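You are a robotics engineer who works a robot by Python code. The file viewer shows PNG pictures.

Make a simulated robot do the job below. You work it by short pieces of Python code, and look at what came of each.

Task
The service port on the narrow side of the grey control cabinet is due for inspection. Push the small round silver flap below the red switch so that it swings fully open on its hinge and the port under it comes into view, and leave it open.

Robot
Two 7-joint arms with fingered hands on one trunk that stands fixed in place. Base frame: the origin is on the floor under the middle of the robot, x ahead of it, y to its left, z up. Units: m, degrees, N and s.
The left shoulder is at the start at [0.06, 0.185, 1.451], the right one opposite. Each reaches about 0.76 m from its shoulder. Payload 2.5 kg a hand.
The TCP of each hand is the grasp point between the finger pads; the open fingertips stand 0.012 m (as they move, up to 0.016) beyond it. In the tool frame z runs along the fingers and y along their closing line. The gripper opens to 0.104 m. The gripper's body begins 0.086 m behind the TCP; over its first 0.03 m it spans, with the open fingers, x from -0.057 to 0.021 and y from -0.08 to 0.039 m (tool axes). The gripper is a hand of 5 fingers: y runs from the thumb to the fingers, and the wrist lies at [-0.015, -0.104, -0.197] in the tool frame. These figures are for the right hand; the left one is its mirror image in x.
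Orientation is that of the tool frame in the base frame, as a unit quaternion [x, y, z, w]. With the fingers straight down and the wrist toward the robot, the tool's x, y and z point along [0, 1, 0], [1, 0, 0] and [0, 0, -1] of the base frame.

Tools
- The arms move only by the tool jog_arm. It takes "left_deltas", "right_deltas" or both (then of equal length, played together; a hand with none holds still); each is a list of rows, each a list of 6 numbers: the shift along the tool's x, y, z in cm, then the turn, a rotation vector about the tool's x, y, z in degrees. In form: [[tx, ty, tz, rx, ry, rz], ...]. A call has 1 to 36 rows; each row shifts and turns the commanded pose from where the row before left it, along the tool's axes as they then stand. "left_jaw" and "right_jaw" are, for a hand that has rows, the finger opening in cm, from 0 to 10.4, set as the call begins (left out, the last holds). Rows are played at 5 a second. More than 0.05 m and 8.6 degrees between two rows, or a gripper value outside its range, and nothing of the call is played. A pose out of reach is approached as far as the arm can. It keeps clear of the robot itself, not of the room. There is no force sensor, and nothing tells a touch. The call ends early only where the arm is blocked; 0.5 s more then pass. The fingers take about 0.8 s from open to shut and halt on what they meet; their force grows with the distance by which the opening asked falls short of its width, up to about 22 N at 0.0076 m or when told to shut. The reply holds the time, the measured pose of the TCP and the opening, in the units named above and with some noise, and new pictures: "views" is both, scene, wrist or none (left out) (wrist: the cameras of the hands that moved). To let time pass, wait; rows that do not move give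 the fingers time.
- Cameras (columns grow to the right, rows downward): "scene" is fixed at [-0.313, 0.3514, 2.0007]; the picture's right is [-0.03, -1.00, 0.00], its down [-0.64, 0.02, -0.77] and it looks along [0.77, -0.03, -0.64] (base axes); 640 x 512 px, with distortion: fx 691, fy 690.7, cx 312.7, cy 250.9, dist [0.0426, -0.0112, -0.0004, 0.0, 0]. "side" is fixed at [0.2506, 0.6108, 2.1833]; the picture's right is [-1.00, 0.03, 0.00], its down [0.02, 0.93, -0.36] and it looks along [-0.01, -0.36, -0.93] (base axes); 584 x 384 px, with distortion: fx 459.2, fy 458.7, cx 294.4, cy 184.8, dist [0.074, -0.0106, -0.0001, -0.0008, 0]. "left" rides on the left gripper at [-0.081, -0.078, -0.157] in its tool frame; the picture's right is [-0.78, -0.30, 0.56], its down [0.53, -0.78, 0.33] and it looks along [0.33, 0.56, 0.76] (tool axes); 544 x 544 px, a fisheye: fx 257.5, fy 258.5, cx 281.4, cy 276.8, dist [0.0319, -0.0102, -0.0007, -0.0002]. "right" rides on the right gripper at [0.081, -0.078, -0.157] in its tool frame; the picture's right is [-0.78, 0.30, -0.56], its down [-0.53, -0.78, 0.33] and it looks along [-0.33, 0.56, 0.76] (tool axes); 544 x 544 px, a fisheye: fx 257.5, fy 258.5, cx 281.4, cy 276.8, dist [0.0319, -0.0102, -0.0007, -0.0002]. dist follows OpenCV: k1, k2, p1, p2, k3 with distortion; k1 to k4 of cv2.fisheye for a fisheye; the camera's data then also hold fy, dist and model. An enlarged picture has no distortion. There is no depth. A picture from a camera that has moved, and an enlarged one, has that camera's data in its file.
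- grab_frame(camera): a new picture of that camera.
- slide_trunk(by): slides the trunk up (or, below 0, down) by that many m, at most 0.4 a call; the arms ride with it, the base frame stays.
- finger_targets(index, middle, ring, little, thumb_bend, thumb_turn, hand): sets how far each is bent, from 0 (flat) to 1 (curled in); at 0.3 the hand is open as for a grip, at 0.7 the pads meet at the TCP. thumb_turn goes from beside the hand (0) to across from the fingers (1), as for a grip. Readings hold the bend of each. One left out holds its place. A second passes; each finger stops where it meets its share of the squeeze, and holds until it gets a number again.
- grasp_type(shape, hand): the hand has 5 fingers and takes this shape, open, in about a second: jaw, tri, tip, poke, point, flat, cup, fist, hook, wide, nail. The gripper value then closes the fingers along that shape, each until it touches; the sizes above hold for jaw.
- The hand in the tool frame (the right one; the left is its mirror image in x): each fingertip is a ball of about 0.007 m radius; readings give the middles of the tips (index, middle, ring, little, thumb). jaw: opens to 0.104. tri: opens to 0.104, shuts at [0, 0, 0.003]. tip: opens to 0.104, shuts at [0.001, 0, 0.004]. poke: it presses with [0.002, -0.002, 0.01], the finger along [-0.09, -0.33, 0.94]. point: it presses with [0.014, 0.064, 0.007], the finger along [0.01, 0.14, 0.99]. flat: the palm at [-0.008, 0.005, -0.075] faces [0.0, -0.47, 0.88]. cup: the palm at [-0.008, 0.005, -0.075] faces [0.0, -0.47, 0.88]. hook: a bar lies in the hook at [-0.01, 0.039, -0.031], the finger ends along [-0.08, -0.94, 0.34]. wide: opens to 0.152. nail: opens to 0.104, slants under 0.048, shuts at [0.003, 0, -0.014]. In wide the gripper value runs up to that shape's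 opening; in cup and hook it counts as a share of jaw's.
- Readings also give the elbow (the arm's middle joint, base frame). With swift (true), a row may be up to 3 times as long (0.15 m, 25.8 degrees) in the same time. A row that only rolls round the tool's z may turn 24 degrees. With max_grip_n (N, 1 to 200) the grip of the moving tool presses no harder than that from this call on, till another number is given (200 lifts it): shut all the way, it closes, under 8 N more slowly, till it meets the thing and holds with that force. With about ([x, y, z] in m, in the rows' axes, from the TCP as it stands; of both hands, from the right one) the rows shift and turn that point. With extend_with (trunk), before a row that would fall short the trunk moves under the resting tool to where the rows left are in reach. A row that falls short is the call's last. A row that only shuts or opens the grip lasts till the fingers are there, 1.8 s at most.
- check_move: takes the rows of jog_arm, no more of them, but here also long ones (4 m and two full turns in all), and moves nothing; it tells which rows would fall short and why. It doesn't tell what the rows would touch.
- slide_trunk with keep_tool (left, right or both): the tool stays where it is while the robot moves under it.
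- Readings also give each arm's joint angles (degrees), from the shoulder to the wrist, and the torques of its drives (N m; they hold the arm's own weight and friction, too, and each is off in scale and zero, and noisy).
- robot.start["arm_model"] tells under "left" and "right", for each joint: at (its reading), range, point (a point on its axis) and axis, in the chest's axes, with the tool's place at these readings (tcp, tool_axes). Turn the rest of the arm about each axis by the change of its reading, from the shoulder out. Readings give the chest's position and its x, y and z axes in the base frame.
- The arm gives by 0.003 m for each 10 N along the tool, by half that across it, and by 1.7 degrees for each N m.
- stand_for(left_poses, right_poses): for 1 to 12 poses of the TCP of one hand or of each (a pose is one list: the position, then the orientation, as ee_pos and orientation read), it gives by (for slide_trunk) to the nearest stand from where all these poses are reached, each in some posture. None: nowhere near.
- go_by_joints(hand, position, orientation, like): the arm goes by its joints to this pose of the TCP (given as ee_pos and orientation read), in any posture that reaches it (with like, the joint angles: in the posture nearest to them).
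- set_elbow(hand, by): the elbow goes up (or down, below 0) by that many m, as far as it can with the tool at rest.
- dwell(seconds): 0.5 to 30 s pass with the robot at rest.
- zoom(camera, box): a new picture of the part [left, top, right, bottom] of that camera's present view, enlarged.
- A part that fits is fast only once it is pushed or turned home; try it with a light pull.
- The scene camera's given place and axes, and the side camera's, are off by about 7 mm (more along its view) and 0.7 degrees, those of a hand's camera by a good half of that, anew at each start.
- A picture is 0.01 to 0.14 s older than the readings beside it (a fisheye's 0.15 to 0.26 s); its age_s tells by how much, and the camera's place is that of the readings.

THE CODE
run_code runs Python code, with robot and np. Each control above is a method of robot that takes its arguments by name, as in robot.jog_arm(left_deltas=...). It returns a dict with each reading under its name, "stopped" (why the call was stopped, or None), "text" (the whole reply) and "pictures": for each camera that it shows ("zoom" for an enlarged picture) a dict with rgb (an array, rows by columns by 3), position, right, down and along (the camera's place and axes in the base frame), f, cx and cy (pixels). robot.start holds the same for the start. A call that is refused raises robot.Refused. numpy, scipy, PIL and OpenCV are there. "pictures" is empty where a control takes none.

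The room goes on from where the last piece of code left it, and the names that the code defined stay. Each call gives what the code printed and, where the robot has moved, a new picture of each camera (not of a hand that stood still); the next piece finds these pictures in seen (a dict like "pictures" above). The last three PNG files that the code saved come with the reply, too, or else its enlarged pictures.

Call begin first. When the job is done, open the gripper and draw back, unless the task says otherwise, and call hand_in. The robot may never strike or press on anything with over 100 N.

Request:
begin()

```text
The code runs in /workdir/runs/start0.
time: 0.0
left_ee_pos: [0.2978, 0.3218, 1.5437]
left_orientation: [0.707, 0.707, 0.0, 0.0]
left_grip_width: 0.1035
left_shape: jaw
left_bend: [0.3, 0.3, 0.3, 0.3, 0.3, 0.97]
left_fingertips: [[-0.006, 0.0581, 0.0037], [0.0104, 0.0591, 0.0039], [0.0283, 0.0603, 0.0001], [0.043, 0.0568, -0.0183], [0.0, -0.0586, 0.0019]]
left_joint angles: [10.3, 106.7, 48.4, 105.2, 110.4, -105.2, 28.4]
left_joint torques: [2.85, 6.15, 3.01, -2.56, -0.44, 0.63, -0.08]
left_elbow: [0.0561, 0.439, 1.5429]
right_ee_pos: [0.3333, 0.0392, 1.4827]
right_orientation: [0.724, 0.689, -0.003, -0.018]
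right_grip_width: 0.1036
right_shape: jaw
right_bend: [0.3, 0.3, 0.3, 0.3, 0.3, 0.97]
right_fingertips: [[0.0061, 0.0581, 0.0027], [-0.0108, 0.0583, 0.004], [-0.0278, 0.059, -0.0001], [-0.0427, 0.0572, -0.0196], [-0.0004, -0.0587, 0.0022]]
right_joint angles: [121.7, 10.5, -67.5, 103.8, -88.1, 112.7, -84.0]
right_joint torques: [6.83, 1.3, 4.05, -1.65, -0.68, -0.06, -0.06]
right_elbow: [0.2824, -0.2163, 1.5975]
trunk travel left (down, up): [-0.846, 0.094]
chest position: [-0.0002, 0.0003, 1.4511]
chest axes: [[1.0, -0.0002, 0.0], [0.0002, 1.0, 0.0], [0.0, 0.0, 1.0]]
at 0 s; pictures: scene, right, left, side
```

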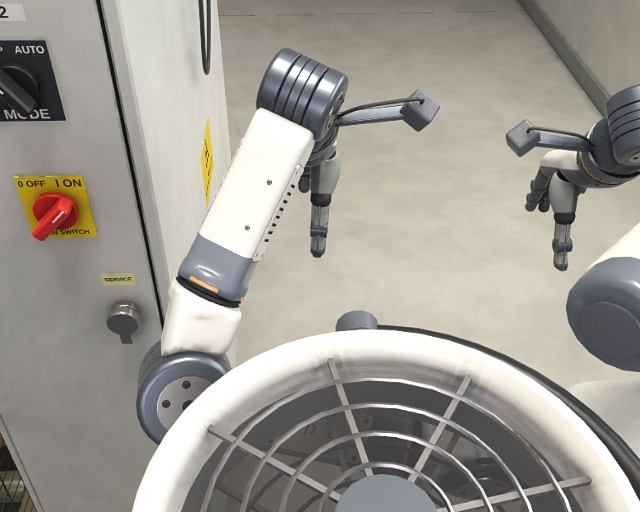

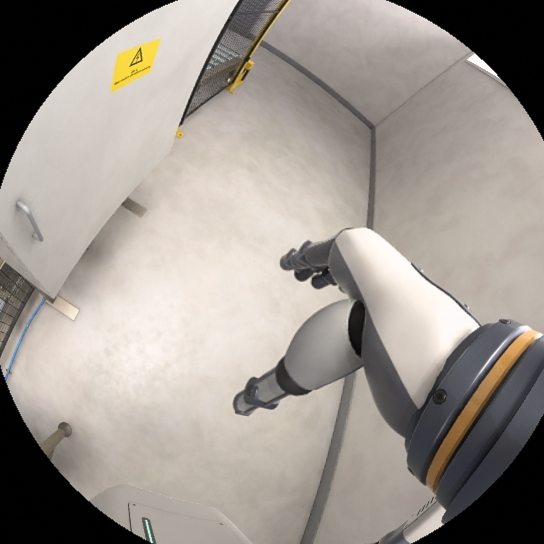

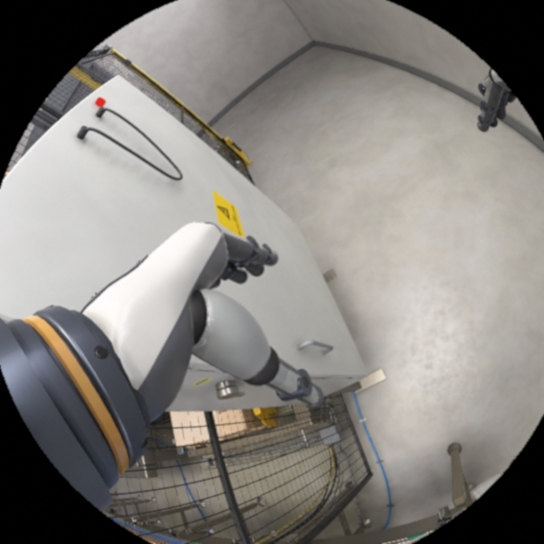

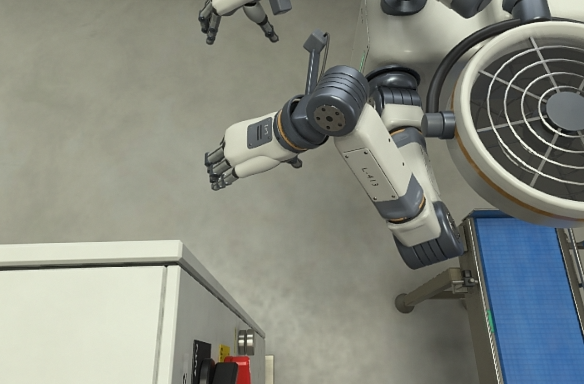

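```python
from PIL import Image
import json
print(robot.start.keys())
print(robot.start['arm_model'])
r1=robot.zoom(camera='scene',box=[70,260,180,370])
r2=robot.zoom(camera='side',box=[200,300,300,384])
r3=robot.zoom(camera='left',box=[180,345,280,445])
for r in (r1,r2,r3):
    p=r['pictures']['zoom']; print({k:v for k,v in p.items() if k!='rgb'}, p['rgb'].shape)
for k,p in robot.start['pictures'].items(): print(k,{k:v for k,v in p.items() if k!='rgb'})
```

```text
dict_keys(['stopped', 'text', 'time', 'left_ee_pos', 'left_orientation', 'left_grip_width', 'left_shape', 'left_bend', 'left_fingertips', 'left_joint angles', 'left_joint torques', 'left_elbow', 'right_ee_pos', 'right_orientation', 'right_grip_width', 'right_shape', 'right_bend', 'right_fingertips', 'right_joint angles', 'right_joint torques', 'right_elbow', 'trunk travel left (down, up)', 'chest position', 'chest axes', 'pictures', 'arm_model'])
{'left': {'at': [10.35, 106.67, 48.39, 105.16, 110.44, -105.24, 28.37], 'range': [[-66.0, 170.0], [-23.0, 147.0], [-147.0, 147.0], [2.0, 144.0], [-164.0, 164.0], [-115.0, 115.0], [-172.0, 172.0]], 'point': [[0.06, 0.1262, 0.0], [0.06, 0.185, 0.0], [0.0558, 0.2626, 0.0229], [0.0565, 0.4394, 0.0927], [0.1015, 0.4187, 0.1624], [0.1935, 0.3378, 0.29], [0.2266, 0.3378, 0.2461]], 'axis': [[0.0, -1.0, 0.0], [0.9837, 0.0, 0.1797], [0.0515, -0.958, -0.2821], [0.8498, 0.1905, -0.4915], [-0.5198, 0.4574, -0.7215], [-0.3787, -0.8804, -0.2853], [-0.6021, 0.0002, 0.7984]], 'slides': [False, False, False, False, False, False, False], 'tcp': [0.298, 0.3227, 0.0928], 'tool_axes': [[-0.0007, 1.0, -0.0008], [1.0, 0.0007, 0.0004], [0.0004, -0.0008, -1.0]]}, 'right': {'at': [121.7, 10.49, -67.5, 103.75, -88.1, 112.67, -84.02], 'range': [[-66.0, 170.0], [-23.0, 147.0], [-147.0, 147.0], [2.0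, 144.0], [-164.0, 164.0], [-115.0, 115.0], [-172.0, 172.0]], 'point': [[0.06, -0.1262, 0.0], [0.06, -0.185, 0.0], [0.1277, -0.1997, 0.0419], [0.2847, -0.216, 0.1478], [0.2794, -0.1382, 0.183], [0.2343, 0.0255, 0.2324], [0.266, 0.0249, 0.1875]], 'axis': [[0.0, -1.0, 0.0], [0.5255, 0.0, -0.8508], [0.8366, -0.182, 0.5168], [-0.5448, -0.3762, 0.7494], [-0.2553, 0.9257, 0.2792], [-0.8164, -0.0516, -0.5752], [0.5764, -0.011, -0.8171]], 'slides': [False, False, False, False, False, False, False], 'tcp': [0.3333, 0.0399, 0.0323], 'tool_axes': [[0.0493, 0.9986, 0.0214], [0.9983, -0.0486, -0.0316], [-0.0305, 0.0229, -0.9993]]}}
{'position': array([-0.313 ,  0.3514,  2.0007]), 'right': array([-0.0332, -0.9994,  0.    ]), 'down': array([-0.6372,  0.0212, -0.7704]), 'along': array([ 0.77  , -0.0256, -0.6376]), 'f': 3222.9, 'cx': 1191.6, 'cy': -42.4, 'age_s': 0.038} (512, 640, 3)
{'position': array([0.2506, 0.6108, 2.1833]), 'right': array([-0.9997,  0.0251,  0.    ]), 'down': array([ 0.0234,  0.9312, -0.3637]), 'along': array([-0.0091, -0.3636, -0.9315]), 'f': 2144.3, 'cx': 497.3, 'cy': -534.4, 'age_s': 0.029} (385, 584, 3)
{'position': array([0.2209, 0.2421, 1.6997]), 'right': array([-0.2957, -0.7763, -0.5567]), 'down': array([-0.7769,  0.5346, -0.3328]), 'along': array([ 0.556 ,  0.3341, -0.7611]), 'f': 1032.8, 'cx': 523.5, 'cy': -278.6, 'age_s': 0.23} (544, 544, 3)
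scene {'position': array([-0.313 ,  0.3514,  2.0007]), 'right': array([-0.0332, -0.9994,  0.    ]), 'down': array([-0.6372,  0.0212, -0.7704]), 'along': array([ 0.77  , -0.0256, -0.6376]), 'f': 691.0, 'cx': 312.7, 'cy': 250.9, 'fy': 690.7, 'dist': array([ 0.0426, -0.0112, -0.0004,  0.    ,  0.    ]), 'model': 'radial', 'age_s': 0.038}
right {'position': array([0.2644, 0.1215, 1.6464]), 'right': array([ 0.2739, -0.8019,  0.531 ]), 'down': array([-0.8128, -0.4881, -0.3181]), 'along': array([ 0.5143, -0.3444, -0.7854]), 'f': 257.5, 'cx': 281.4, 'cy': 276.8, 'fy': 258.5, 'dist': array([ 0.0319, -0.0102, -0.0007, -0.0002]), 'model': 'fisheye', 'age_s': 0.237}
left {'position': array([0.2209, 0.2421, 1.6997]), 'right': array([-0.2957, -0.7763, -0.5567]), 'down': array([-0.7769,  0.5346, -0.3328]), 'along': array([ 0.556 ,  0.3341, -0.7611]), 'f': 257.5, 'cx': 281.4, 'cy': 276.8, 'fy': 258.5, 'dist': array([ 0.0319, -0.0102, -0.0007, -0.0002]), 'model': 'fisheye', 'age_s': 0.23}
side {'position': array([0.2506, 0.6108, 2.1833]), 'right': array([-0.9997,  0.0251,  0.    ]), 'down': array([ 0.0234,  0.9312, -0.3637]), 'along': array([-0.0091, -0.3636, -0.9315]), 'f': 459.2, 'cx': 294.4, 'cy': 184.8, 'fy': 458.7, 'dist': array([ 0.074 , -0.0106, -0.0001, -0.0008,  0.    ]), 'model': 'radial', 'age_s': 0.029}
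at 0 s; pictures: 002_zoom.png, 003_zoom.png, 004_zoom.png
```

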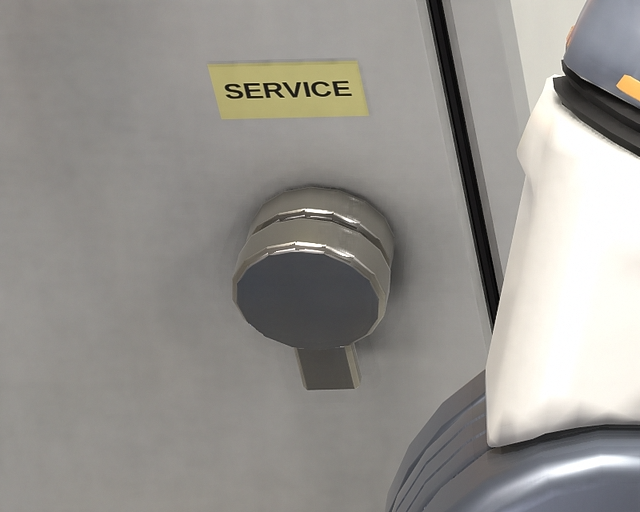

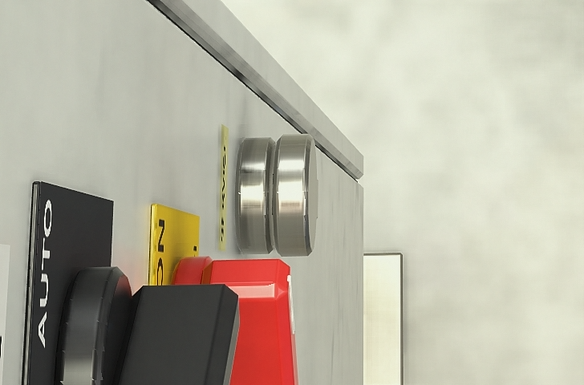

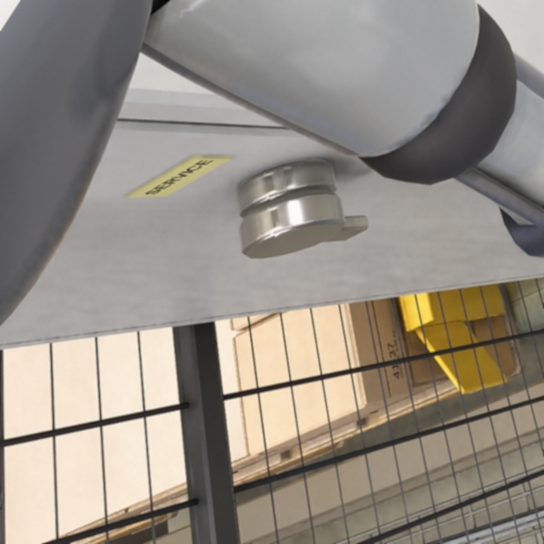

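```python
def ray(p,u,v):
    if p.get('model')=='fisheye':
        import cv2
        K=np.array([[p['f'],0,p['cx']],[0,p['fy'],p['cy']],[0,0,1.]])
        x=(u-p['cx'])/p['f']; y=(v-p['cy'])/p['fy']; td=np.hypot(x,y); t=td
        k=p['dist']
        for _ in range(20): t=td/(1+k[0]*t**2+k[1]*t**4+k[2]*t**6+k[3]*t**8)
        d=np.array([np.sin(t)*x/td,np.sin(t)*y/td,np.cos(t)])
    elif p.get('model')=='radial':
        import cv2
        K=np.array([[p['f'],0,p['cx']],[0,p['fy'],p['cy']],[0,0,1.]])
        q=cv2.undistortPoints(np.array([[[u,v]]],float),K,np.array(p['dist']))[0,0]
        d=np.array([q[0],q[1],1])
    else:
        d=np.array([(u-p['cx'])/p['f'],(v-p['cy'])/p['f'],1])
    d=d[0]*np.array(p['right'])+d[1]*np.array(p['down'])+d[2]*np.array(p['along'])
    return np.array(p['position']),d/np.linalg.norm(d)
def tri(rays):
    A=np.zeros((3,3));b=np.zeros(3)
    for o,d in rays:
        M=np.eye(3)-np.outer(d,d);A+=M;b+=M@o
    x=np.linalg.solve(A,b)
    return x,[round(float(np.linalg.norm((np.eye(3)-np.outer(d,d))@(x-o))),4) for o,d in rays]
def proj(p,X):
    d=np.array(X)-p['position']; c=np.array([d@p['right'],d@p['down'],d@p['along']])
    if p.get('model')=='fisheye':
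        r=np.hypot(c[0],c[1]);t=np.arctan2(r,c[2]);k=p['dist'];td=t*(1+k[0]*t**2+k[1]*t**4+k[2]*t**6+k[3]*t**8)
        return np.array([p['cx']+p['f']*td*c[0]/r,p['cy']+p['fy']*td*c[1]/r])
    x,y=c[0]/c[2],c[1]/c[2]
    if p.get('model')=='radial':
        k=p['dist'];r2=x*x+y*y;s=1+k[0]*r2+k[1]*r2*r2
        x,y=x*s+2*k[2]*x*y+k[3]*(r2+2*x*x),y*s+k[2]*(r2+2*y*y)+2*k[3]*x*y
    return np.array([p['cx']+p['f']*x,p['cy']+p.get('fy',p['f'])*y])
z1,z2,z3=[r['pictures']['zoom'] for r in (r1,r2,r3)]
print('cap centre',tri([ray(z1,310,299),ray(z2,312,195),ray(z3,293,240)]))
print('tab end',tri([ray(z1,331,389),ray(z3,357,233)]))
print('label',tri([ray(z1,288,90),ray(z2,223,187),ray(z3,178,176)]))
r4=robot.zoom(camera='left',box=[205,370,255,410])
r5=robot.zoom(camera='side',box=[225,320,275,365])
r6=robot.zoom(camera='scene',box=[0,0,240,400])
```

```text
cap centre (array([0.31860939, 0.57238908, 1.36008552]), [0.002, 0.0015, 0.0019])
tab end (array([0.32186352, 0.57379274, 1.31987974]), [0.0024, 0.0024])
label (array([0.34428559, 0.57244837, 1.41476608]), [0.0026, 0.0015, 0.002])
at 0 s; pictures: 005_zoom.png, 006_zoom.png, 007_zoom.png
```

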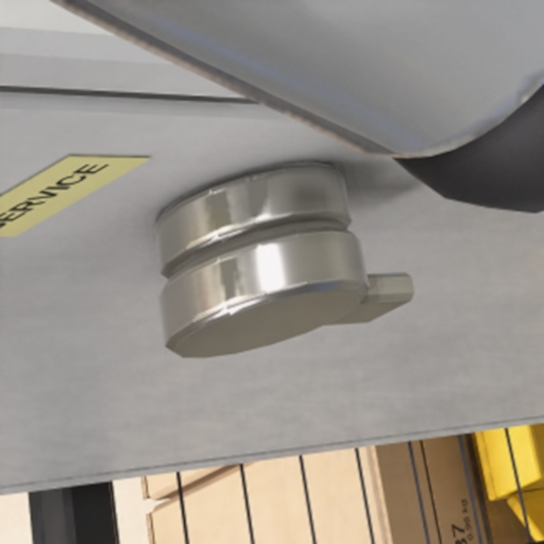

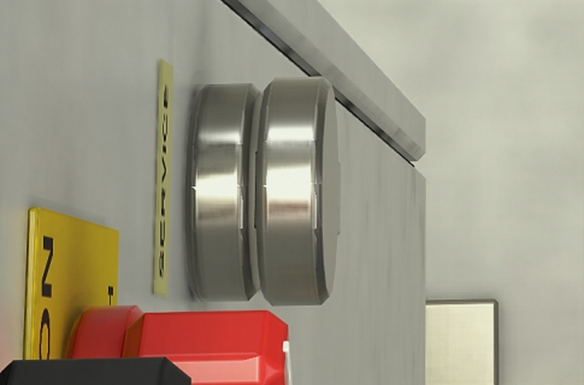

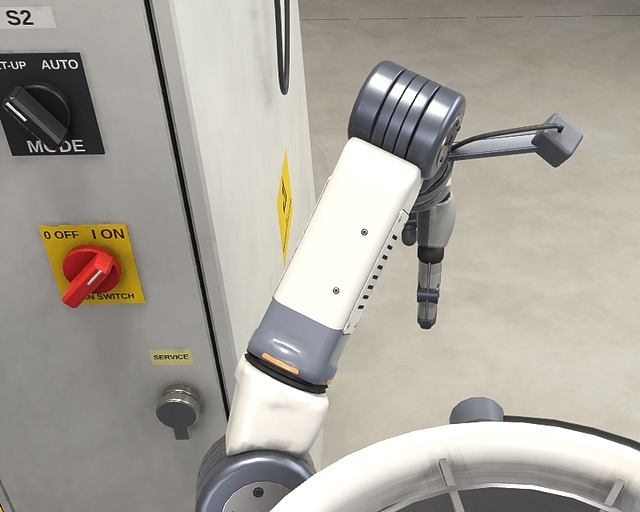

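```python
from scipy.spatial.transform import Rotation as Rot
S=robot.start['pictures']
def onplane(p,u,v,ax,val):
    o,d=ray(p,u,v); return o+d*(val-o[ax])/d[ax]
for uv in [(118,0),(150,190),(170,290),(100,0),(160,310),(5,440),(38,510)]:
    print(uv,onplane(S['scene'],*uv,0,0.344).round(3))
print('red',onplane(S['scene'],55,210,0,0.335).round(3), onplane(S['scene'],40,238,0,0.315).round(3))
print('top corner',onplane(S['side'],181,241,0,0.344).round(3))
print('cap L/R',onplane(z1,233,293,0,0.3196).round(4),onplane(z1,389,293,0,0.3196).round(4))
print('cap T/B',onplane(z1,305,250,0,0.3186).round(4),onplane(z1,315,349,0,0.3186).round(4))
print('tab',onplane(z1,306,390,0,0.3186).round(4),onplane(z1,355,389,0,0.3186).round(4))
AM=robot.start['arm_model']
def fk(q,side='left',chest=np.array([0,0,1.4511])):
    m=AM[side]; R=np.eye(3); t=np.zeros(3); pts=[]
    for i in range(7):
        p=np.array(m['point'][i]); a=np.array(m['axis'][i]); a=a/np.linalg.norm(a)
        pts.append(R@p+t+chest)
        Ri=Rot.from_rotvec(a*np.radians(q[i]-m['at'][i])).as_matrix()
        t=R@(p-Ri@p)+t; R=R@Ri
    return R@np.array(m['tcp'])+t+chest, R@np.array(m['tool_axes']).T, np.array(pts)
print(fk(robot.start['left_joint angles']))
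def quat(x=None,y=None,z=None):
    z=np.array(z,float);z/=np.linalg.norm(z)
    y=np.array(y,float);y-=z*(y@z);y/=np.linalg.norm(y)
    return Rot.from_matrix(np.array([np.cross(y,z),y,z]).T).as_quat()
for name,q in [('palm down',quat(y=[0,0,1],z=[1,0,0])),('palm down yaw30',quat(y=[0,0,1],z=[.87,.5,0])),('thumb up',quat(y=[0,1,0],z=[1,0,0])),('down30',quat(y=[0,0,1],z=[.87,.0,-.5]))]:
    print(name,robot.stand_for(left_poses=[[0.22,0.55,1.33,*q],[0.32,0.57,1.33,*q]])['text'])
```

```text
(118, 0) [0.344 0.512 1.766]
(150, 190) [0.344 0.515 1.552]
(170, 290) [0.344 0.512 1.397]
(100, 0) [0.344 0.528 1.766]
(160, 310) [0.344 0.53  1.361]
(5, 440) [0.344 0.803 1.092]
(38, 510) [0.344 0.802 0.891]
red [0.335 0.623 1.533] [0.315 0.641 1.508]
top corner [0.344 0.511 1.802]
cap L/R [0.3196 0.5942 1.3644] [0.3196 0.5518 1.3629]
cap T/B [0.3186 0.5714 1.3812] [0.3186 0.5754 1.3425]
tab [0.3186 0.5807 1.326 ] [0.3186 0.567  1.3259]
(array([0.29821432, 0.32261184, 1.54380371]), array([[-1.12308981e-03,  9.99999571e-01,  4.95934619e-04],
       [ 9.99999929e-01,  1.12271949e-03,  1.00813307e-04],
       [ 1.00536293e-04,  4.96607457e-04, -1.00000027e+00]]), array([[0.06      , 0.1262    , 1.4511    ],
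       [0.06      , 0.185     , 1.4511    ],
       [0.05581272, 0.2625878 , 1.47404363],
       [0.05655411, 0.43935123, 1.54393577],
       [0.10160634, 0.41855994, 1.61357484],
       [0.19368908, 0.33749001, 1.74100719],
       [0.22679328, 0.33754356, 1.69711039]]))
palm down by: -0.1
palm down yaw30 by: 0.0
thumb up by: 0.0
down30 by: 0.0
at 0 s; pictures: scene, side
```

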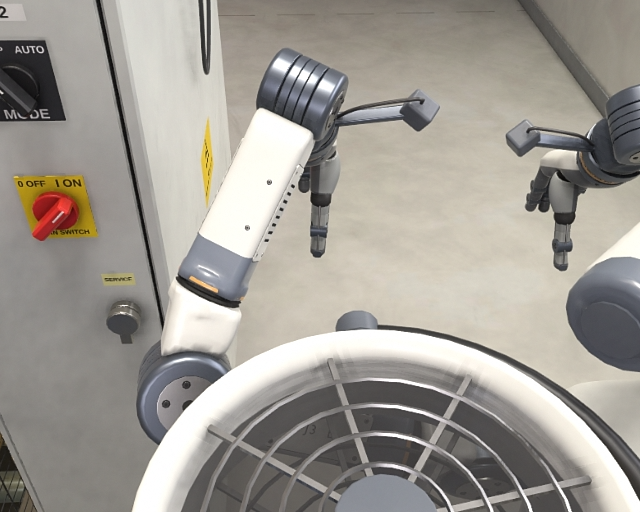

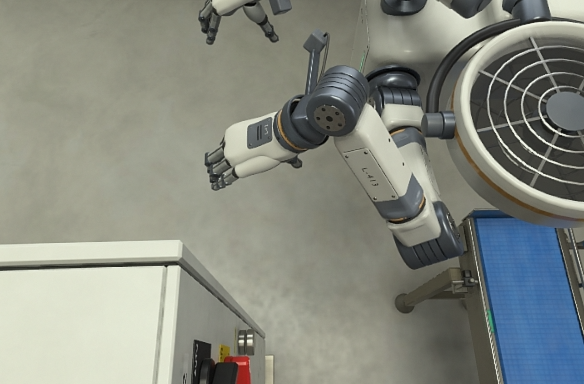

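```python
r=robot.grasp_type(shape='point',hand='left'); print(r['text'])
from scipy.optimize import least_squares
rng=np.array(AM['left']['range'])
def ik(pos,q,seed,chest=np.array([0,0,1.4511]),w=0.0005):
    Rt=Rot.from_quat(q).as_matrix()
    def f(j):
        p,R,_=fk(j,chest=chest)
        return np.r_[(p-pos)*10,Rot.from_matrix(R@Rt.T).as_rotvec(),w*np.radians(j-seed)*10]
    s=least_squares(f,np.clip(seed,rng[:,0]+3,rng[:,1]-3),bounds=(rng[:,0]+2,rng[:,1]-2))
    return s.x,np.linalg.norm(s.fun[:6])
np.set_printoptions(precision=4,suppress=True,linewidth=160)
seeds=[np.array(robot.start['left_joint angles']),np.array([0,40,0,90,0,0,0.]),np.array([-20,50,20,100,60,-30,0.]),np.array([-20,50,-20,100,-60,30,0.])]
for name,q in [('down28 yaw25',quat(y=[0,0,1],z=[.88*.906,.88*.423,-.47])),('level yaw25',quat(y=[0,0,1],z=[.906,.423,0])),('thumbup',quat(y=[0,1,0],z=[1,0,0]))]:
    R=Rot.from_quat(q).as_matrix()
    for tip in ([0.24,0.55,1.335],[0.33,0.555,1.335]):
        pos=np.array(tip)-R@np.array([-0.014,0.064,0.0])
        for s in seeds[:3]:
            j,e=ik(pos,q,s); p,_,pts=fk(j)
            print(name,tip,j.round(0),round(e,4),'elbow',pts[3].round(2),'wrist',pts[5].round(2))
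```

```text
time: 1.6
left_ee_pos: [0.2976, 0.3218, 1.5438]
left_orientation: [0.707, 0.707, 0.0, 0.0]
left_grip_width: 0.0
left_shape: point
left_bend: [0.29, 0.98, 0.97, 0.95, 1.0, 0.61]
left_fingertips: [[-0.0137, 0.0602, 0.0012], [0.0088, -0.0074, -0.0546], [0.0254, -0.0102, -0.0598], [0.0365, -0.0109, -0.0602], [-0.0179, 0.0341, -0.0262]]
left_joint angles: [10.4, 106.7, 48.4, 105.2, 110.4, -105.3, 28.4]
left_joint torques: [2.92, 6.31, 3.04, -2.61, -0.44, 0.61, -0.1]
left_elbow: [0.0561, 0.439, 1.5429]
right_ee_pos: [0.3332, 0.0392, 1.4828]
right_orientation: [0.724, 0.689, -0.003, -0.018]
right_grip_width: 0.1036
right_shape: jaw
right_bend: [0.3, 0.3, 0.3, 0.3, 0.3, 0.97]
right_fingertips: [[0.0061, 0.0581, 0.0027], [-0.0108, 0.0583, 0.004], [-0.0278, 0.059, -0.0001], [-0.0427, 0.0572, -0.0196], [-0.0004, -0.0587, 0.0022]]
right_joint angles: [121.7, 10.5, -67.5, 103.8, -88.1, 112.7, -84.0]
right_joint torques: [6.81, 1.36, 3.89, -1.71, -0.68, -0.05, -0.04]
right_elbow: [0.2824, -0.2163, 1.5975]
trunk travel left (down, up): [-0.846, 0.094]
chest position: [-0.0003, 0.0003, 1.4511]
chest axes: [[1.0, 0.0, 0.0001], [0.0, 1.0, 0.0], [-0.0001, 0.0, 1.0]]
down28 yaw25 [0.24, 0.55, 1.335] [  6.   8. 107. 110.  87. -83. -66.] 0.0001 elbow [0.08 0.24 1.19] wrist [-0.    0.47  1.28]
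down28 yaw25 [0.24, 0.55, 1.335] [-64.  15.  62. 110.   9.  28.  50.] 0.0001 elbow [-0.17  0.27  1.33] wrist [-0.    0.47  1.28]
down28 yaw25 [0.24, 0.55, 1.335] [-21.   4.  89. 110. 108. -55. -70.] 0.0001 elbow [-0.03  0.22  1.2 ] wrist [-0.    0.47  1.28]
down28 yaw25 [0.33, 0.555, 1.335] [ -0.   6.  84. 110.  85. -58. -65.] 0.0001 elbow [0.06 0.23 1.18] wrist [0.09 0.47 1.28]
down28 yaw25 [0.33, 0.555, 1.335] [-54.  27.  55. 110.  22.  14.  33.] 0.0001 elbow [-0.12  0.32  1.3 ] wrist [0.09 0.47 1.28]
down28 yaw25 [0.33, 0.555, 1.335] [-60.  31.  53. 110.  49.  18.  11.] 0.0001 elbow [-0.13  0.34  1.33] wrist [0.09 0.47 1.28]
level yaw25 [0.24, 0.55, 1.335] [ 21.  11. 114.  84. 103. -92. -94.] 0.0001 elbow [0.15 0.25 1.2 ] wrist [0.05 0.49 1.17]
level yaw25 [0.24, 0.55, 1.335] [-41.  20.  50.  85.  20.  59.  30.] 0.0 elbow [-0.09  0.29  1.26] wrist [0.05 0.49 1.17]
level yaw25 [0.24, 0.55, 1.335] [-50.  28.  41.  85.  38.  65.  18.] 0.0001 elbow [-0.11  0.32  1.29] wrist [0.05 0.49 1.17]
level yaw25 [0.33, 0.555, 1.335] [-36.  36.  32.  81.  42.  58.  10.] 0.0001 elbow [-0.05  0.35  1.27] wrist [0.14 0.5  1.17]
level yaw25 [0.33, 0.555, 1.335] [-27.  26.  43.  81.  19.  52.  23.] 0.0 elbow [-0.04  0.32  1.23] wrist [0.14 0.5  1.17]
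level yaw25 [0.33, 0.555, 1.335] [-35.  35.  33.  81.  40.  57.  11.] 0.0001 elbow [-0.05  0.35  1.27] wrist [0.14 0.5  1.17]
thumbup [0.24, 0.55, 1.335] [ 18.  -8. 106. 134.  67. -80.  31.] 0.0001 elbow [0.14 0.17 1.19] wrist [0.04 0.38 1.31]
thumbup [0.24, 0.55, 1.335] [-48.  -2.  64. 134.  70. -15.  63.] 0.0001 elbow [-0.13  0.19  1.26] wrist [0.04 0.38 1.31]
thumbup [0.24, 0.55, 1.335] [-64.   8.  56. 134. 129.   7.  12.] 0.0004 elbow [-0.17  0.24  1.32] wrist [0.04 0.38 1.31]
thumbup [0.33, 0.555, 1.335] [ 12. -11.  80. 130.  51. -57.  38.] 0.0001 elbow [0.12 0.15 1.19] wrist [0.13 0.39 1.31]
thumbup [0.33, 0.555, 1.335] [-64.  36.  45. 130. 136.  34.  11.] 0.0002 elbow [-0.12  0.35  1.35] wrist [0.13 0.39 1.31]
thumbup [0.33, 0.555, 1.335] [-60.  33.  45. 130. 139.  31.   5.] 0.0001 elbow [-0.12  0.34  1.33] wrist [0.13 0.39 1.31]
at 2 s; pictures: scene, left, side
```

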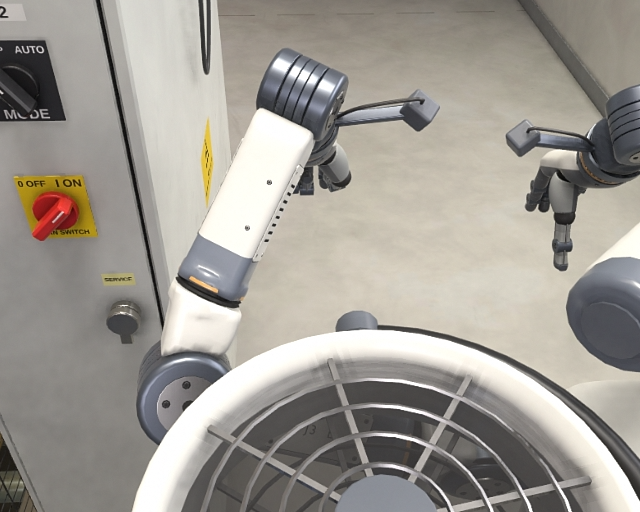

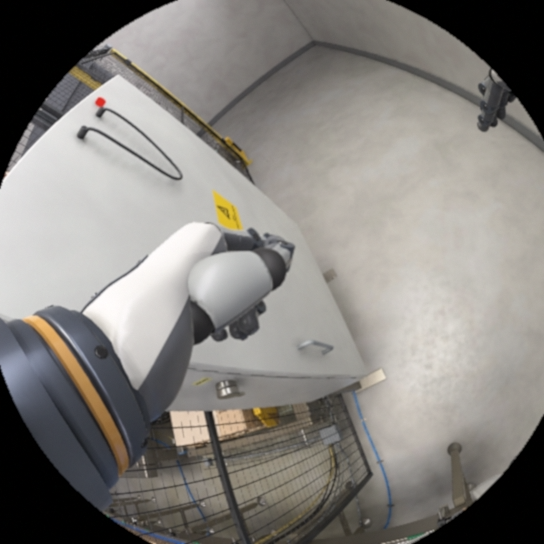

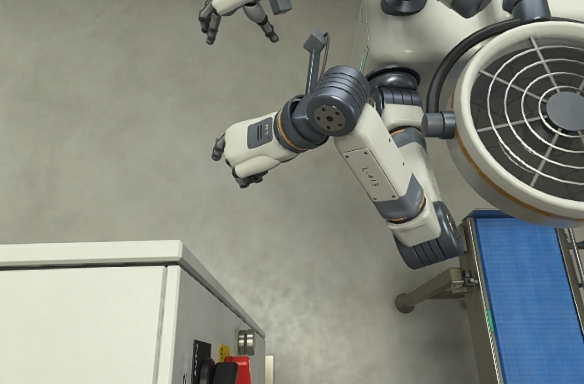

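```python
st=robot.grasp_type(shape='poke',hand='left'); print(st['left_bend'],st['left_fingertips'])
def pose(r): return np.array(r['left_ee_pos']),Rot.from_quat(r['left_orientation'])
def rows_between(p0,R0,p1,R1,step=0.02,ang=5):
    rv=(R0.inv()*R1).as_rotvec(); n=int(max(1,np.ceil(np.linalg.norm(p1-p0)/step),np.ceil(np.degrees(np.linalg.norm(rv))/ang)))
    rows=[];R=R0
    for i in range(n):
        d=R.inv().apply((p1-p0)/n)*100
        rows.append([float(x) for x in (*d,*np.degrees(rv/n))]); R=R*Rot.from_rotvec(rv/n)
    return rows
p0,R0=pose(st)
Rv=Rot.from_quat(quat(y=[0,0,1],z=[.906*.94,.423*.94,-.34]))
pm=np.array([0.30,0.36,1.30]); pv=np.array([0.22,0.53,1.30])
Rm=Rot.from_quat(quat(y=[0,0,1],z=[.94,0,-.34]))
rows=rows_between(p0,R0,pm,Rm,0.03,6)+rows_between(pm,Rm,pv,Rv,0.03,6)
print(len(rows)); print(robot.check_move(left_deltas=rows)['text'])
```

```text
[0.65, 0.9, 0.93, 0.92, 1.0, 0.93] [[-0.0014, 0.007, 0.0052], [0.0081, -0.0035, -0.0427], [0.025, -0.0076, -0.052], [0.0376, -0.0083, -0.0548], [-0.012, 0.0014, -0.0397]]
19
left hand would fall short: row 6, 7, 8, 9, 10, 11, 12 (row 6: joint 4 at its end (1 is at the shoulder); short by 0.011 m and 3.0 degrees; another posture of the arm reaches the last pose; with extend_with the robot looks for a place from which the rows are in reach)
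left fingertips at the last pose, as now bent (base frame): [[0.227, 0.533, 1.305], [0.18, 0.522, 1.312], [0.163, 0.532, 1.311], [0.155, 0.542, 1.311], [0.192, 0.506, 1.314]]
at 3 s; pictures: scene, side
```

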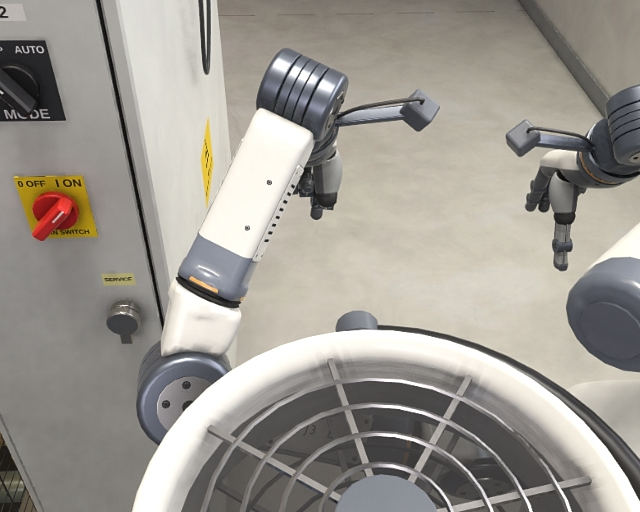

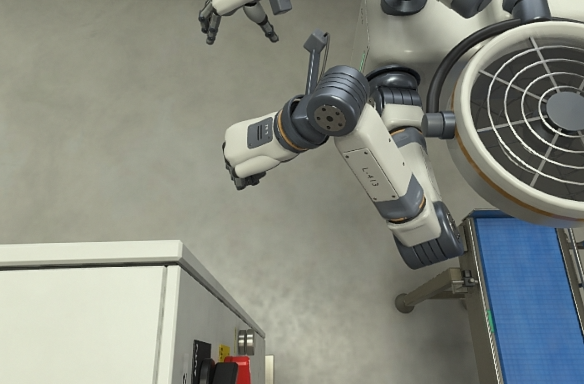

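```python
def Rq(y,z): return Rot.from_quat(quat(y=y,z=z))
wps=[(np.array([0.42,0.30,1.36]),Rq([1,0,1],[.35,0,-.94])),
     (np.array([0.44,0.31,1.22]),Rq([0,0,1],[.85,0,-.5])),
     (np.array([0.26,0.39,1.22]),Rq([0,0,1],[.9,0.25,-.34])),
     (pv,Rv)]
def path(p,R,wps,step=0.03,ang=6):
    rows=[]
    for p1,R1 in wps:
        rows+=rows_between(p,R,p1,R1,step,ang); p,R=p1,R1
    return rows
rows=path(p0,R0,wps); print(len(rows))
print(robot.check_move(left_deltas=rows)['text'])
```

```text
28
every row is in reach
left fingertips at the last pose, as now bent (base frame): [[0.227, 0.533, 1.305], [0.18, 0.522, 1.312], [0.163, 0.532, 1.311], [0.155, 0.542, 1.311], [0.192, 0.505, 1.314]]
at 3 s; pictures: scene, side
```

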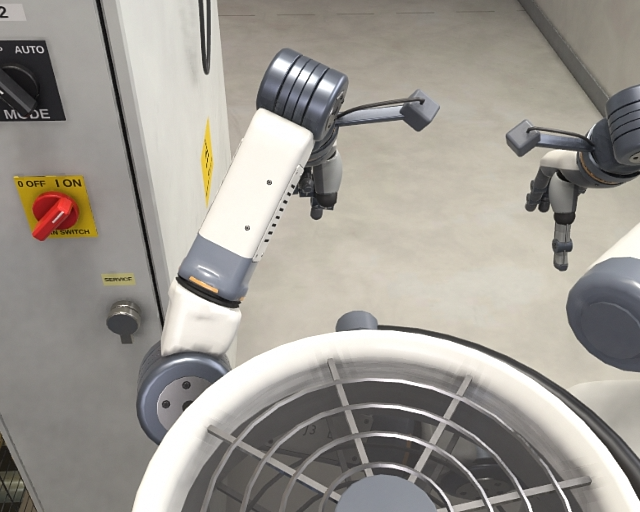

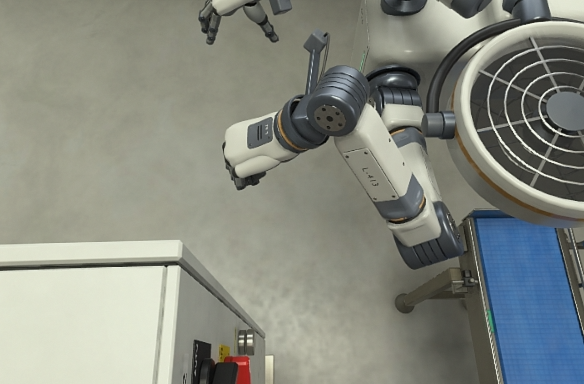

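```python
def show(r):
    print('stopped',r['stopped'],'t',r['time'],'pos',r['left_ee_pos'],'q',r['left_orientation'])
    print(' joints',r['left_joint angles'],'elbow',r['left_elbow'],'chest',r['chest position'])
    print(' torq',r['left_joint torques'],'tip',tipw(r), 'bend',r['left_bend'])
def tipw(r):
    p,R=pose(r); return p+R.apply(r['left_fingertips'][0])
def go(wps,step=0.025,ang=6,**k):
    global st
    p,R=pose(st); rows=path(p,R,wps,step,ang)
    for i in range(0,len(rows),36):
        st=robot.jog_arm(left_deltas=rows[i:i+36],**k)
        if st['stopped']: break
    show(st); return st
go(wps[:2])
```

```text
stopped None t 6.9 pos [0.4395, 0.3097, 1.22] q [0.614, 0.613, 0.351, 0.351]
 joints [-30.5, 27.6, 16.8, 118.6, 28.1, 4.2, 3.9] elbow [-0.045, 0.3141, 1.2327] chest [0.0002, -0.0002, 1.4497]
 torq [2.37, 3.92, 2.82, 3.34, 0.0, 0.97, -0.02] tip [0.4423 0.3077 1.2194] bend [0.71, 0.93, 0.95, 0.96, 1.0, 1.0]
at 7 s; pictures: scene, left, side
```

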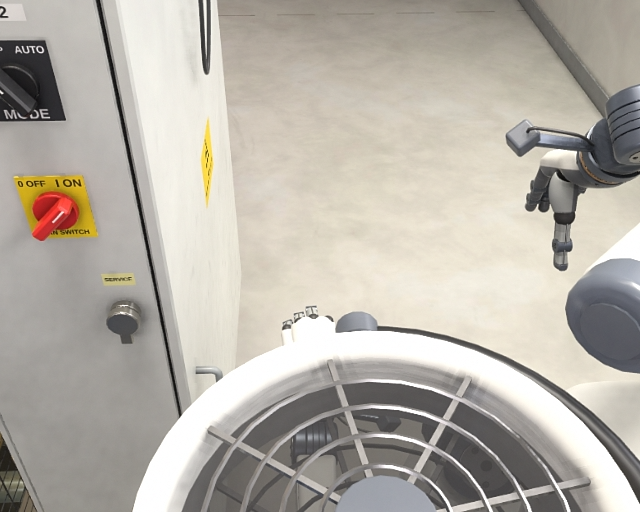

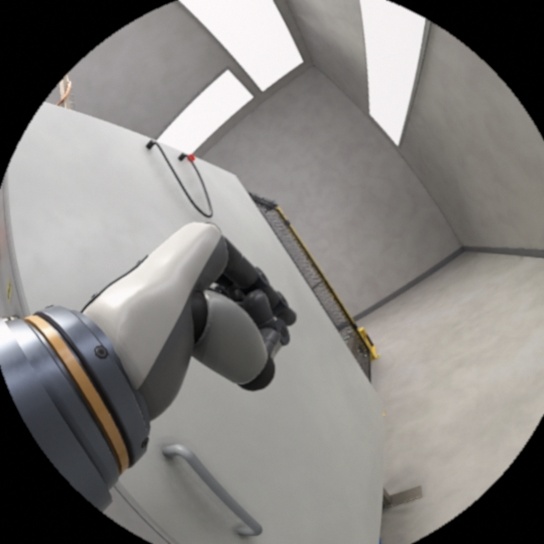

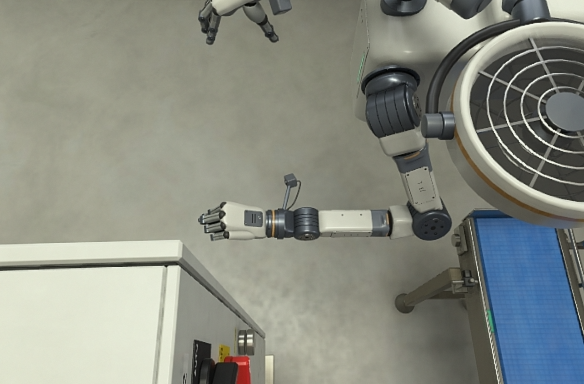

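```python
go(wps[2:])
```

```text
stopped None t 10.4 pos [0.2204, 0.5295, 1.3021] q [0.441, 0.69, 0.483, 0.311]
 joints [-63.0, 14.1, 58.5, 113.6, 23.1, 31.3, 34.2] elbow [-0.1634, 0.2674, 1.3239] chest [0.0008, 0.0009, 1.4516]
 torq [-3.15, 2.06, 4.36, 2.27, 0.3, 0.76, -0.12] tip [0.2238 0.5289 1.302 ] bend [0.71, 0.93, 0.95, 0.96, 1.0, 1.0]
at 10 s; pictures: scene, left, side
```

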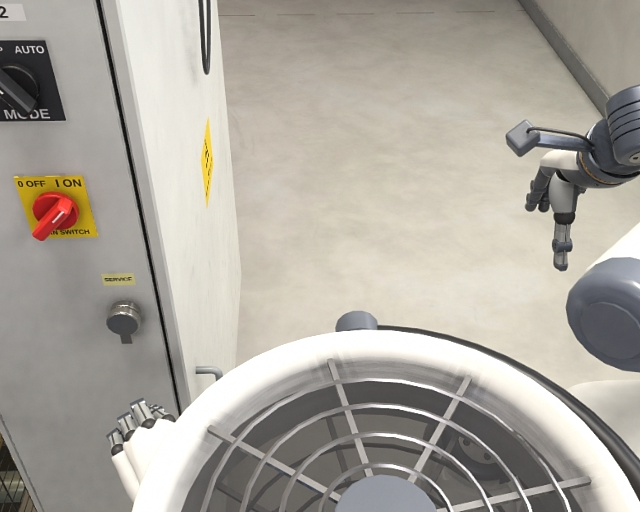

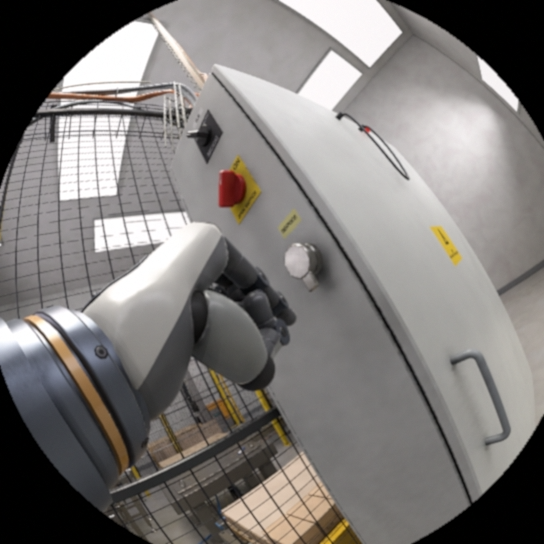

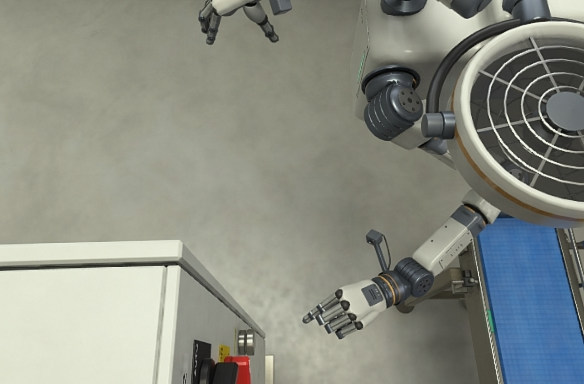

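```python
za=robot.zoom(camera='left',box=[268,228,340,300])['pictures']['zoom']
zb=robot.zoom(camera='scene',box=[90,285,160,355])['pictures']['zoom']
zc=robot.zoom(camera='side',box=[220,290,380,384])['pictures']['zoom']
```

```text
at 10 s; pictures: 024_zoom.png, 025_zoom.png, 026_zoom.png
```

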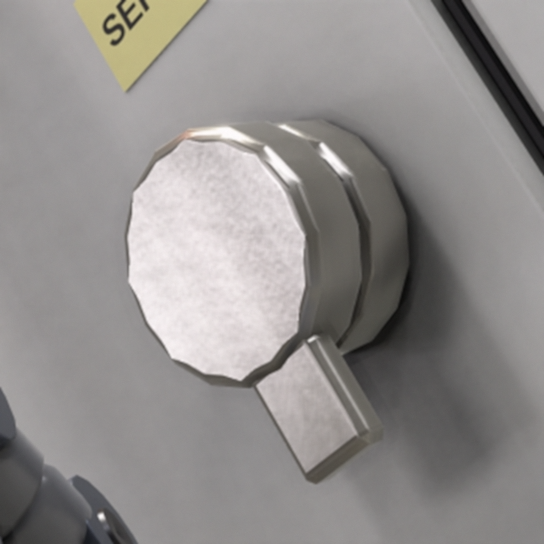

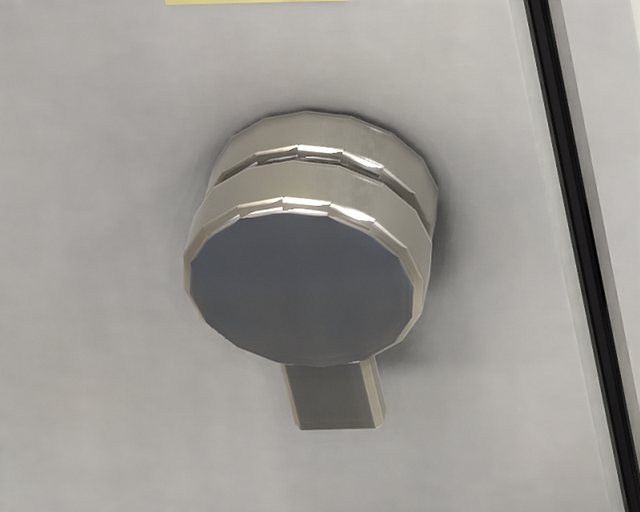

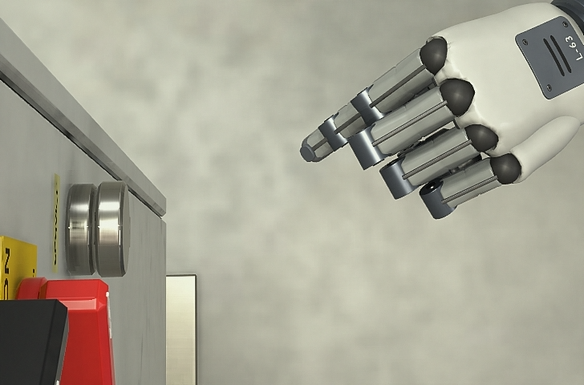

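```python
print('tab front-left-bottom',tri([ray(za,306,476),ray(zb,301,429)]))
print('tab front-right-bottom',tri([ray(za,359,436),ray(zb,375,428)]))
print('cap centre',tri([ray(za,217,258),ray(zb,302,290),ray(z2,312,195)]))
st=robot.finger_targets(hand='left',index=0.2,middle=1.0,ring=1.0,little=1.0,thumb_bend=1.0,thumb_turn=1.0)
st=robot.dwell(seconds=0.7)
show(st); print(st['left_fingertips'])
```

```text
tab front-left-bottom (array([0.3172, 0.5785, 1.3291]), [0.0014, 0.0014])
tab front-right-bottom (array([0.3171, 0.5652, 1.329 ]), [0.0014, 0.0014])
cap centre (array([0.3167, 0.5721, 1.3653]), [0.002, 0.0015, 0.0007])
stopped None t 12.4 pos [0.2208, 0.5292, 1.3022] q [0.44, 0.69, 0.483, 0.31]
 joints [-62.9, 14.0, 58.5, 113.7, 23.2, 31.2, 34.0] elbow [-0.1641, 0.2689, 1.3237] chest [0.0008, 0.0008, 1.4516]
 torq [-3.47, 2.49, 4.37, 2.03, 0.2, 0.83, -0.07] tip [0.2435 0.5322 1.3605] bend [0.27, 1.0, 1.0, 1.0, 1.0, 0.93]
[[-0.007, 0.0622, 0.0007], [0.0105, -0.0068, -0.0577], [0.025, -0.0096, -0.0626], [0.0368, -0.0095, -0.0667], [-0.0111, 0.0337, -0.0332]]
at 12 s; pictures: scene, left, side
```

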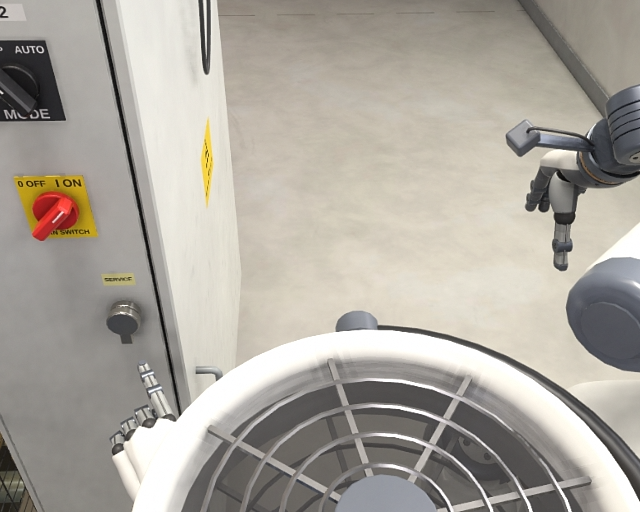

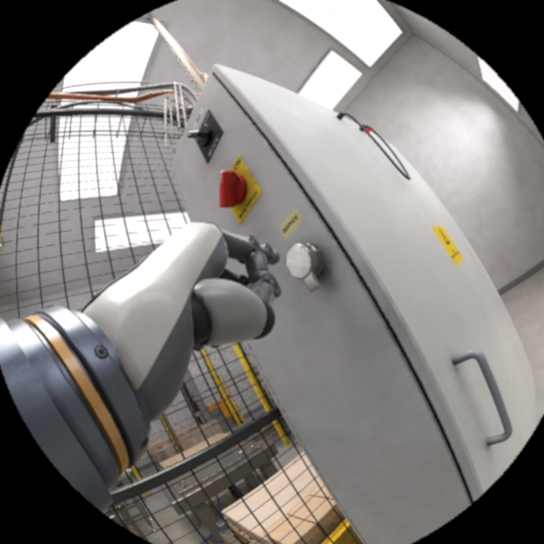

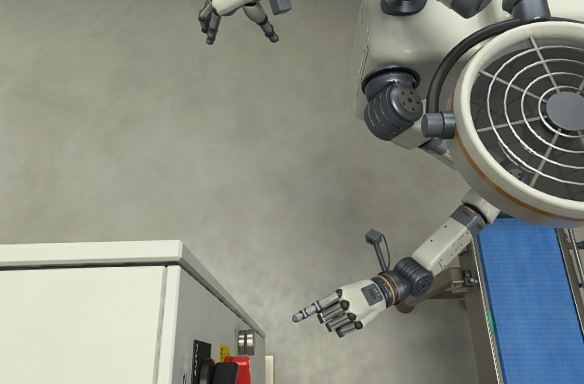

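```python
st=robot.finger_targets(hand='left',index=0.12)
st=robot.dwell(seconds=1.0)
show(st); print(st['left_fingertips'])
za2=robot.zoom(camera='left',box=[210,200,340,330])['pictures']['zoom']
zb2=robot.zoom(camera='scene',box=[70,290,200,400])['pictures']['zoom']
zc2=robot.zoom(camera='side',box=[225,285,345,365])['pictures']['zoom']
for z in (za2,zb2,zc2): print(proj(z,tipw(st)))
```

```text
stopped None t 14.3 pos [0.2208, 0.5292, 1.3022] q [0.44, 0.69, 0.483, 0.31]
 joints [-62.9, 14.0, 58.5, 113.7, 23.2, 31.2, 34.0] elbow [-0.1641, 0.2689, 1.3237] chest [0.0008, 0.0008, 1.4516]
 torq [-3.5, 2.39, 4.32, 2.13, 0.2, 0.85, -0.08] tip [0.2405 0.5286 1.384 ] bend [0.11, 1.0, 1.0, 1.0, 1.0, 0.93]
[[-0.009, 0.0829, -0.0113], [0.0105, -0.0068, -0.0577], [0.025, -0.0096, -0.0626], [0.0368, -0.0095, -0.0667], [-0.0112, 0.0364, -0.0352]]
[195.0946 138.3047]
[371.8186 317.178 ]
[360.8754 132.4154]
at 14 s; pictures: scene, left, side, 032_zoom.png, 033_zoom.png, 034_zoom.png
```

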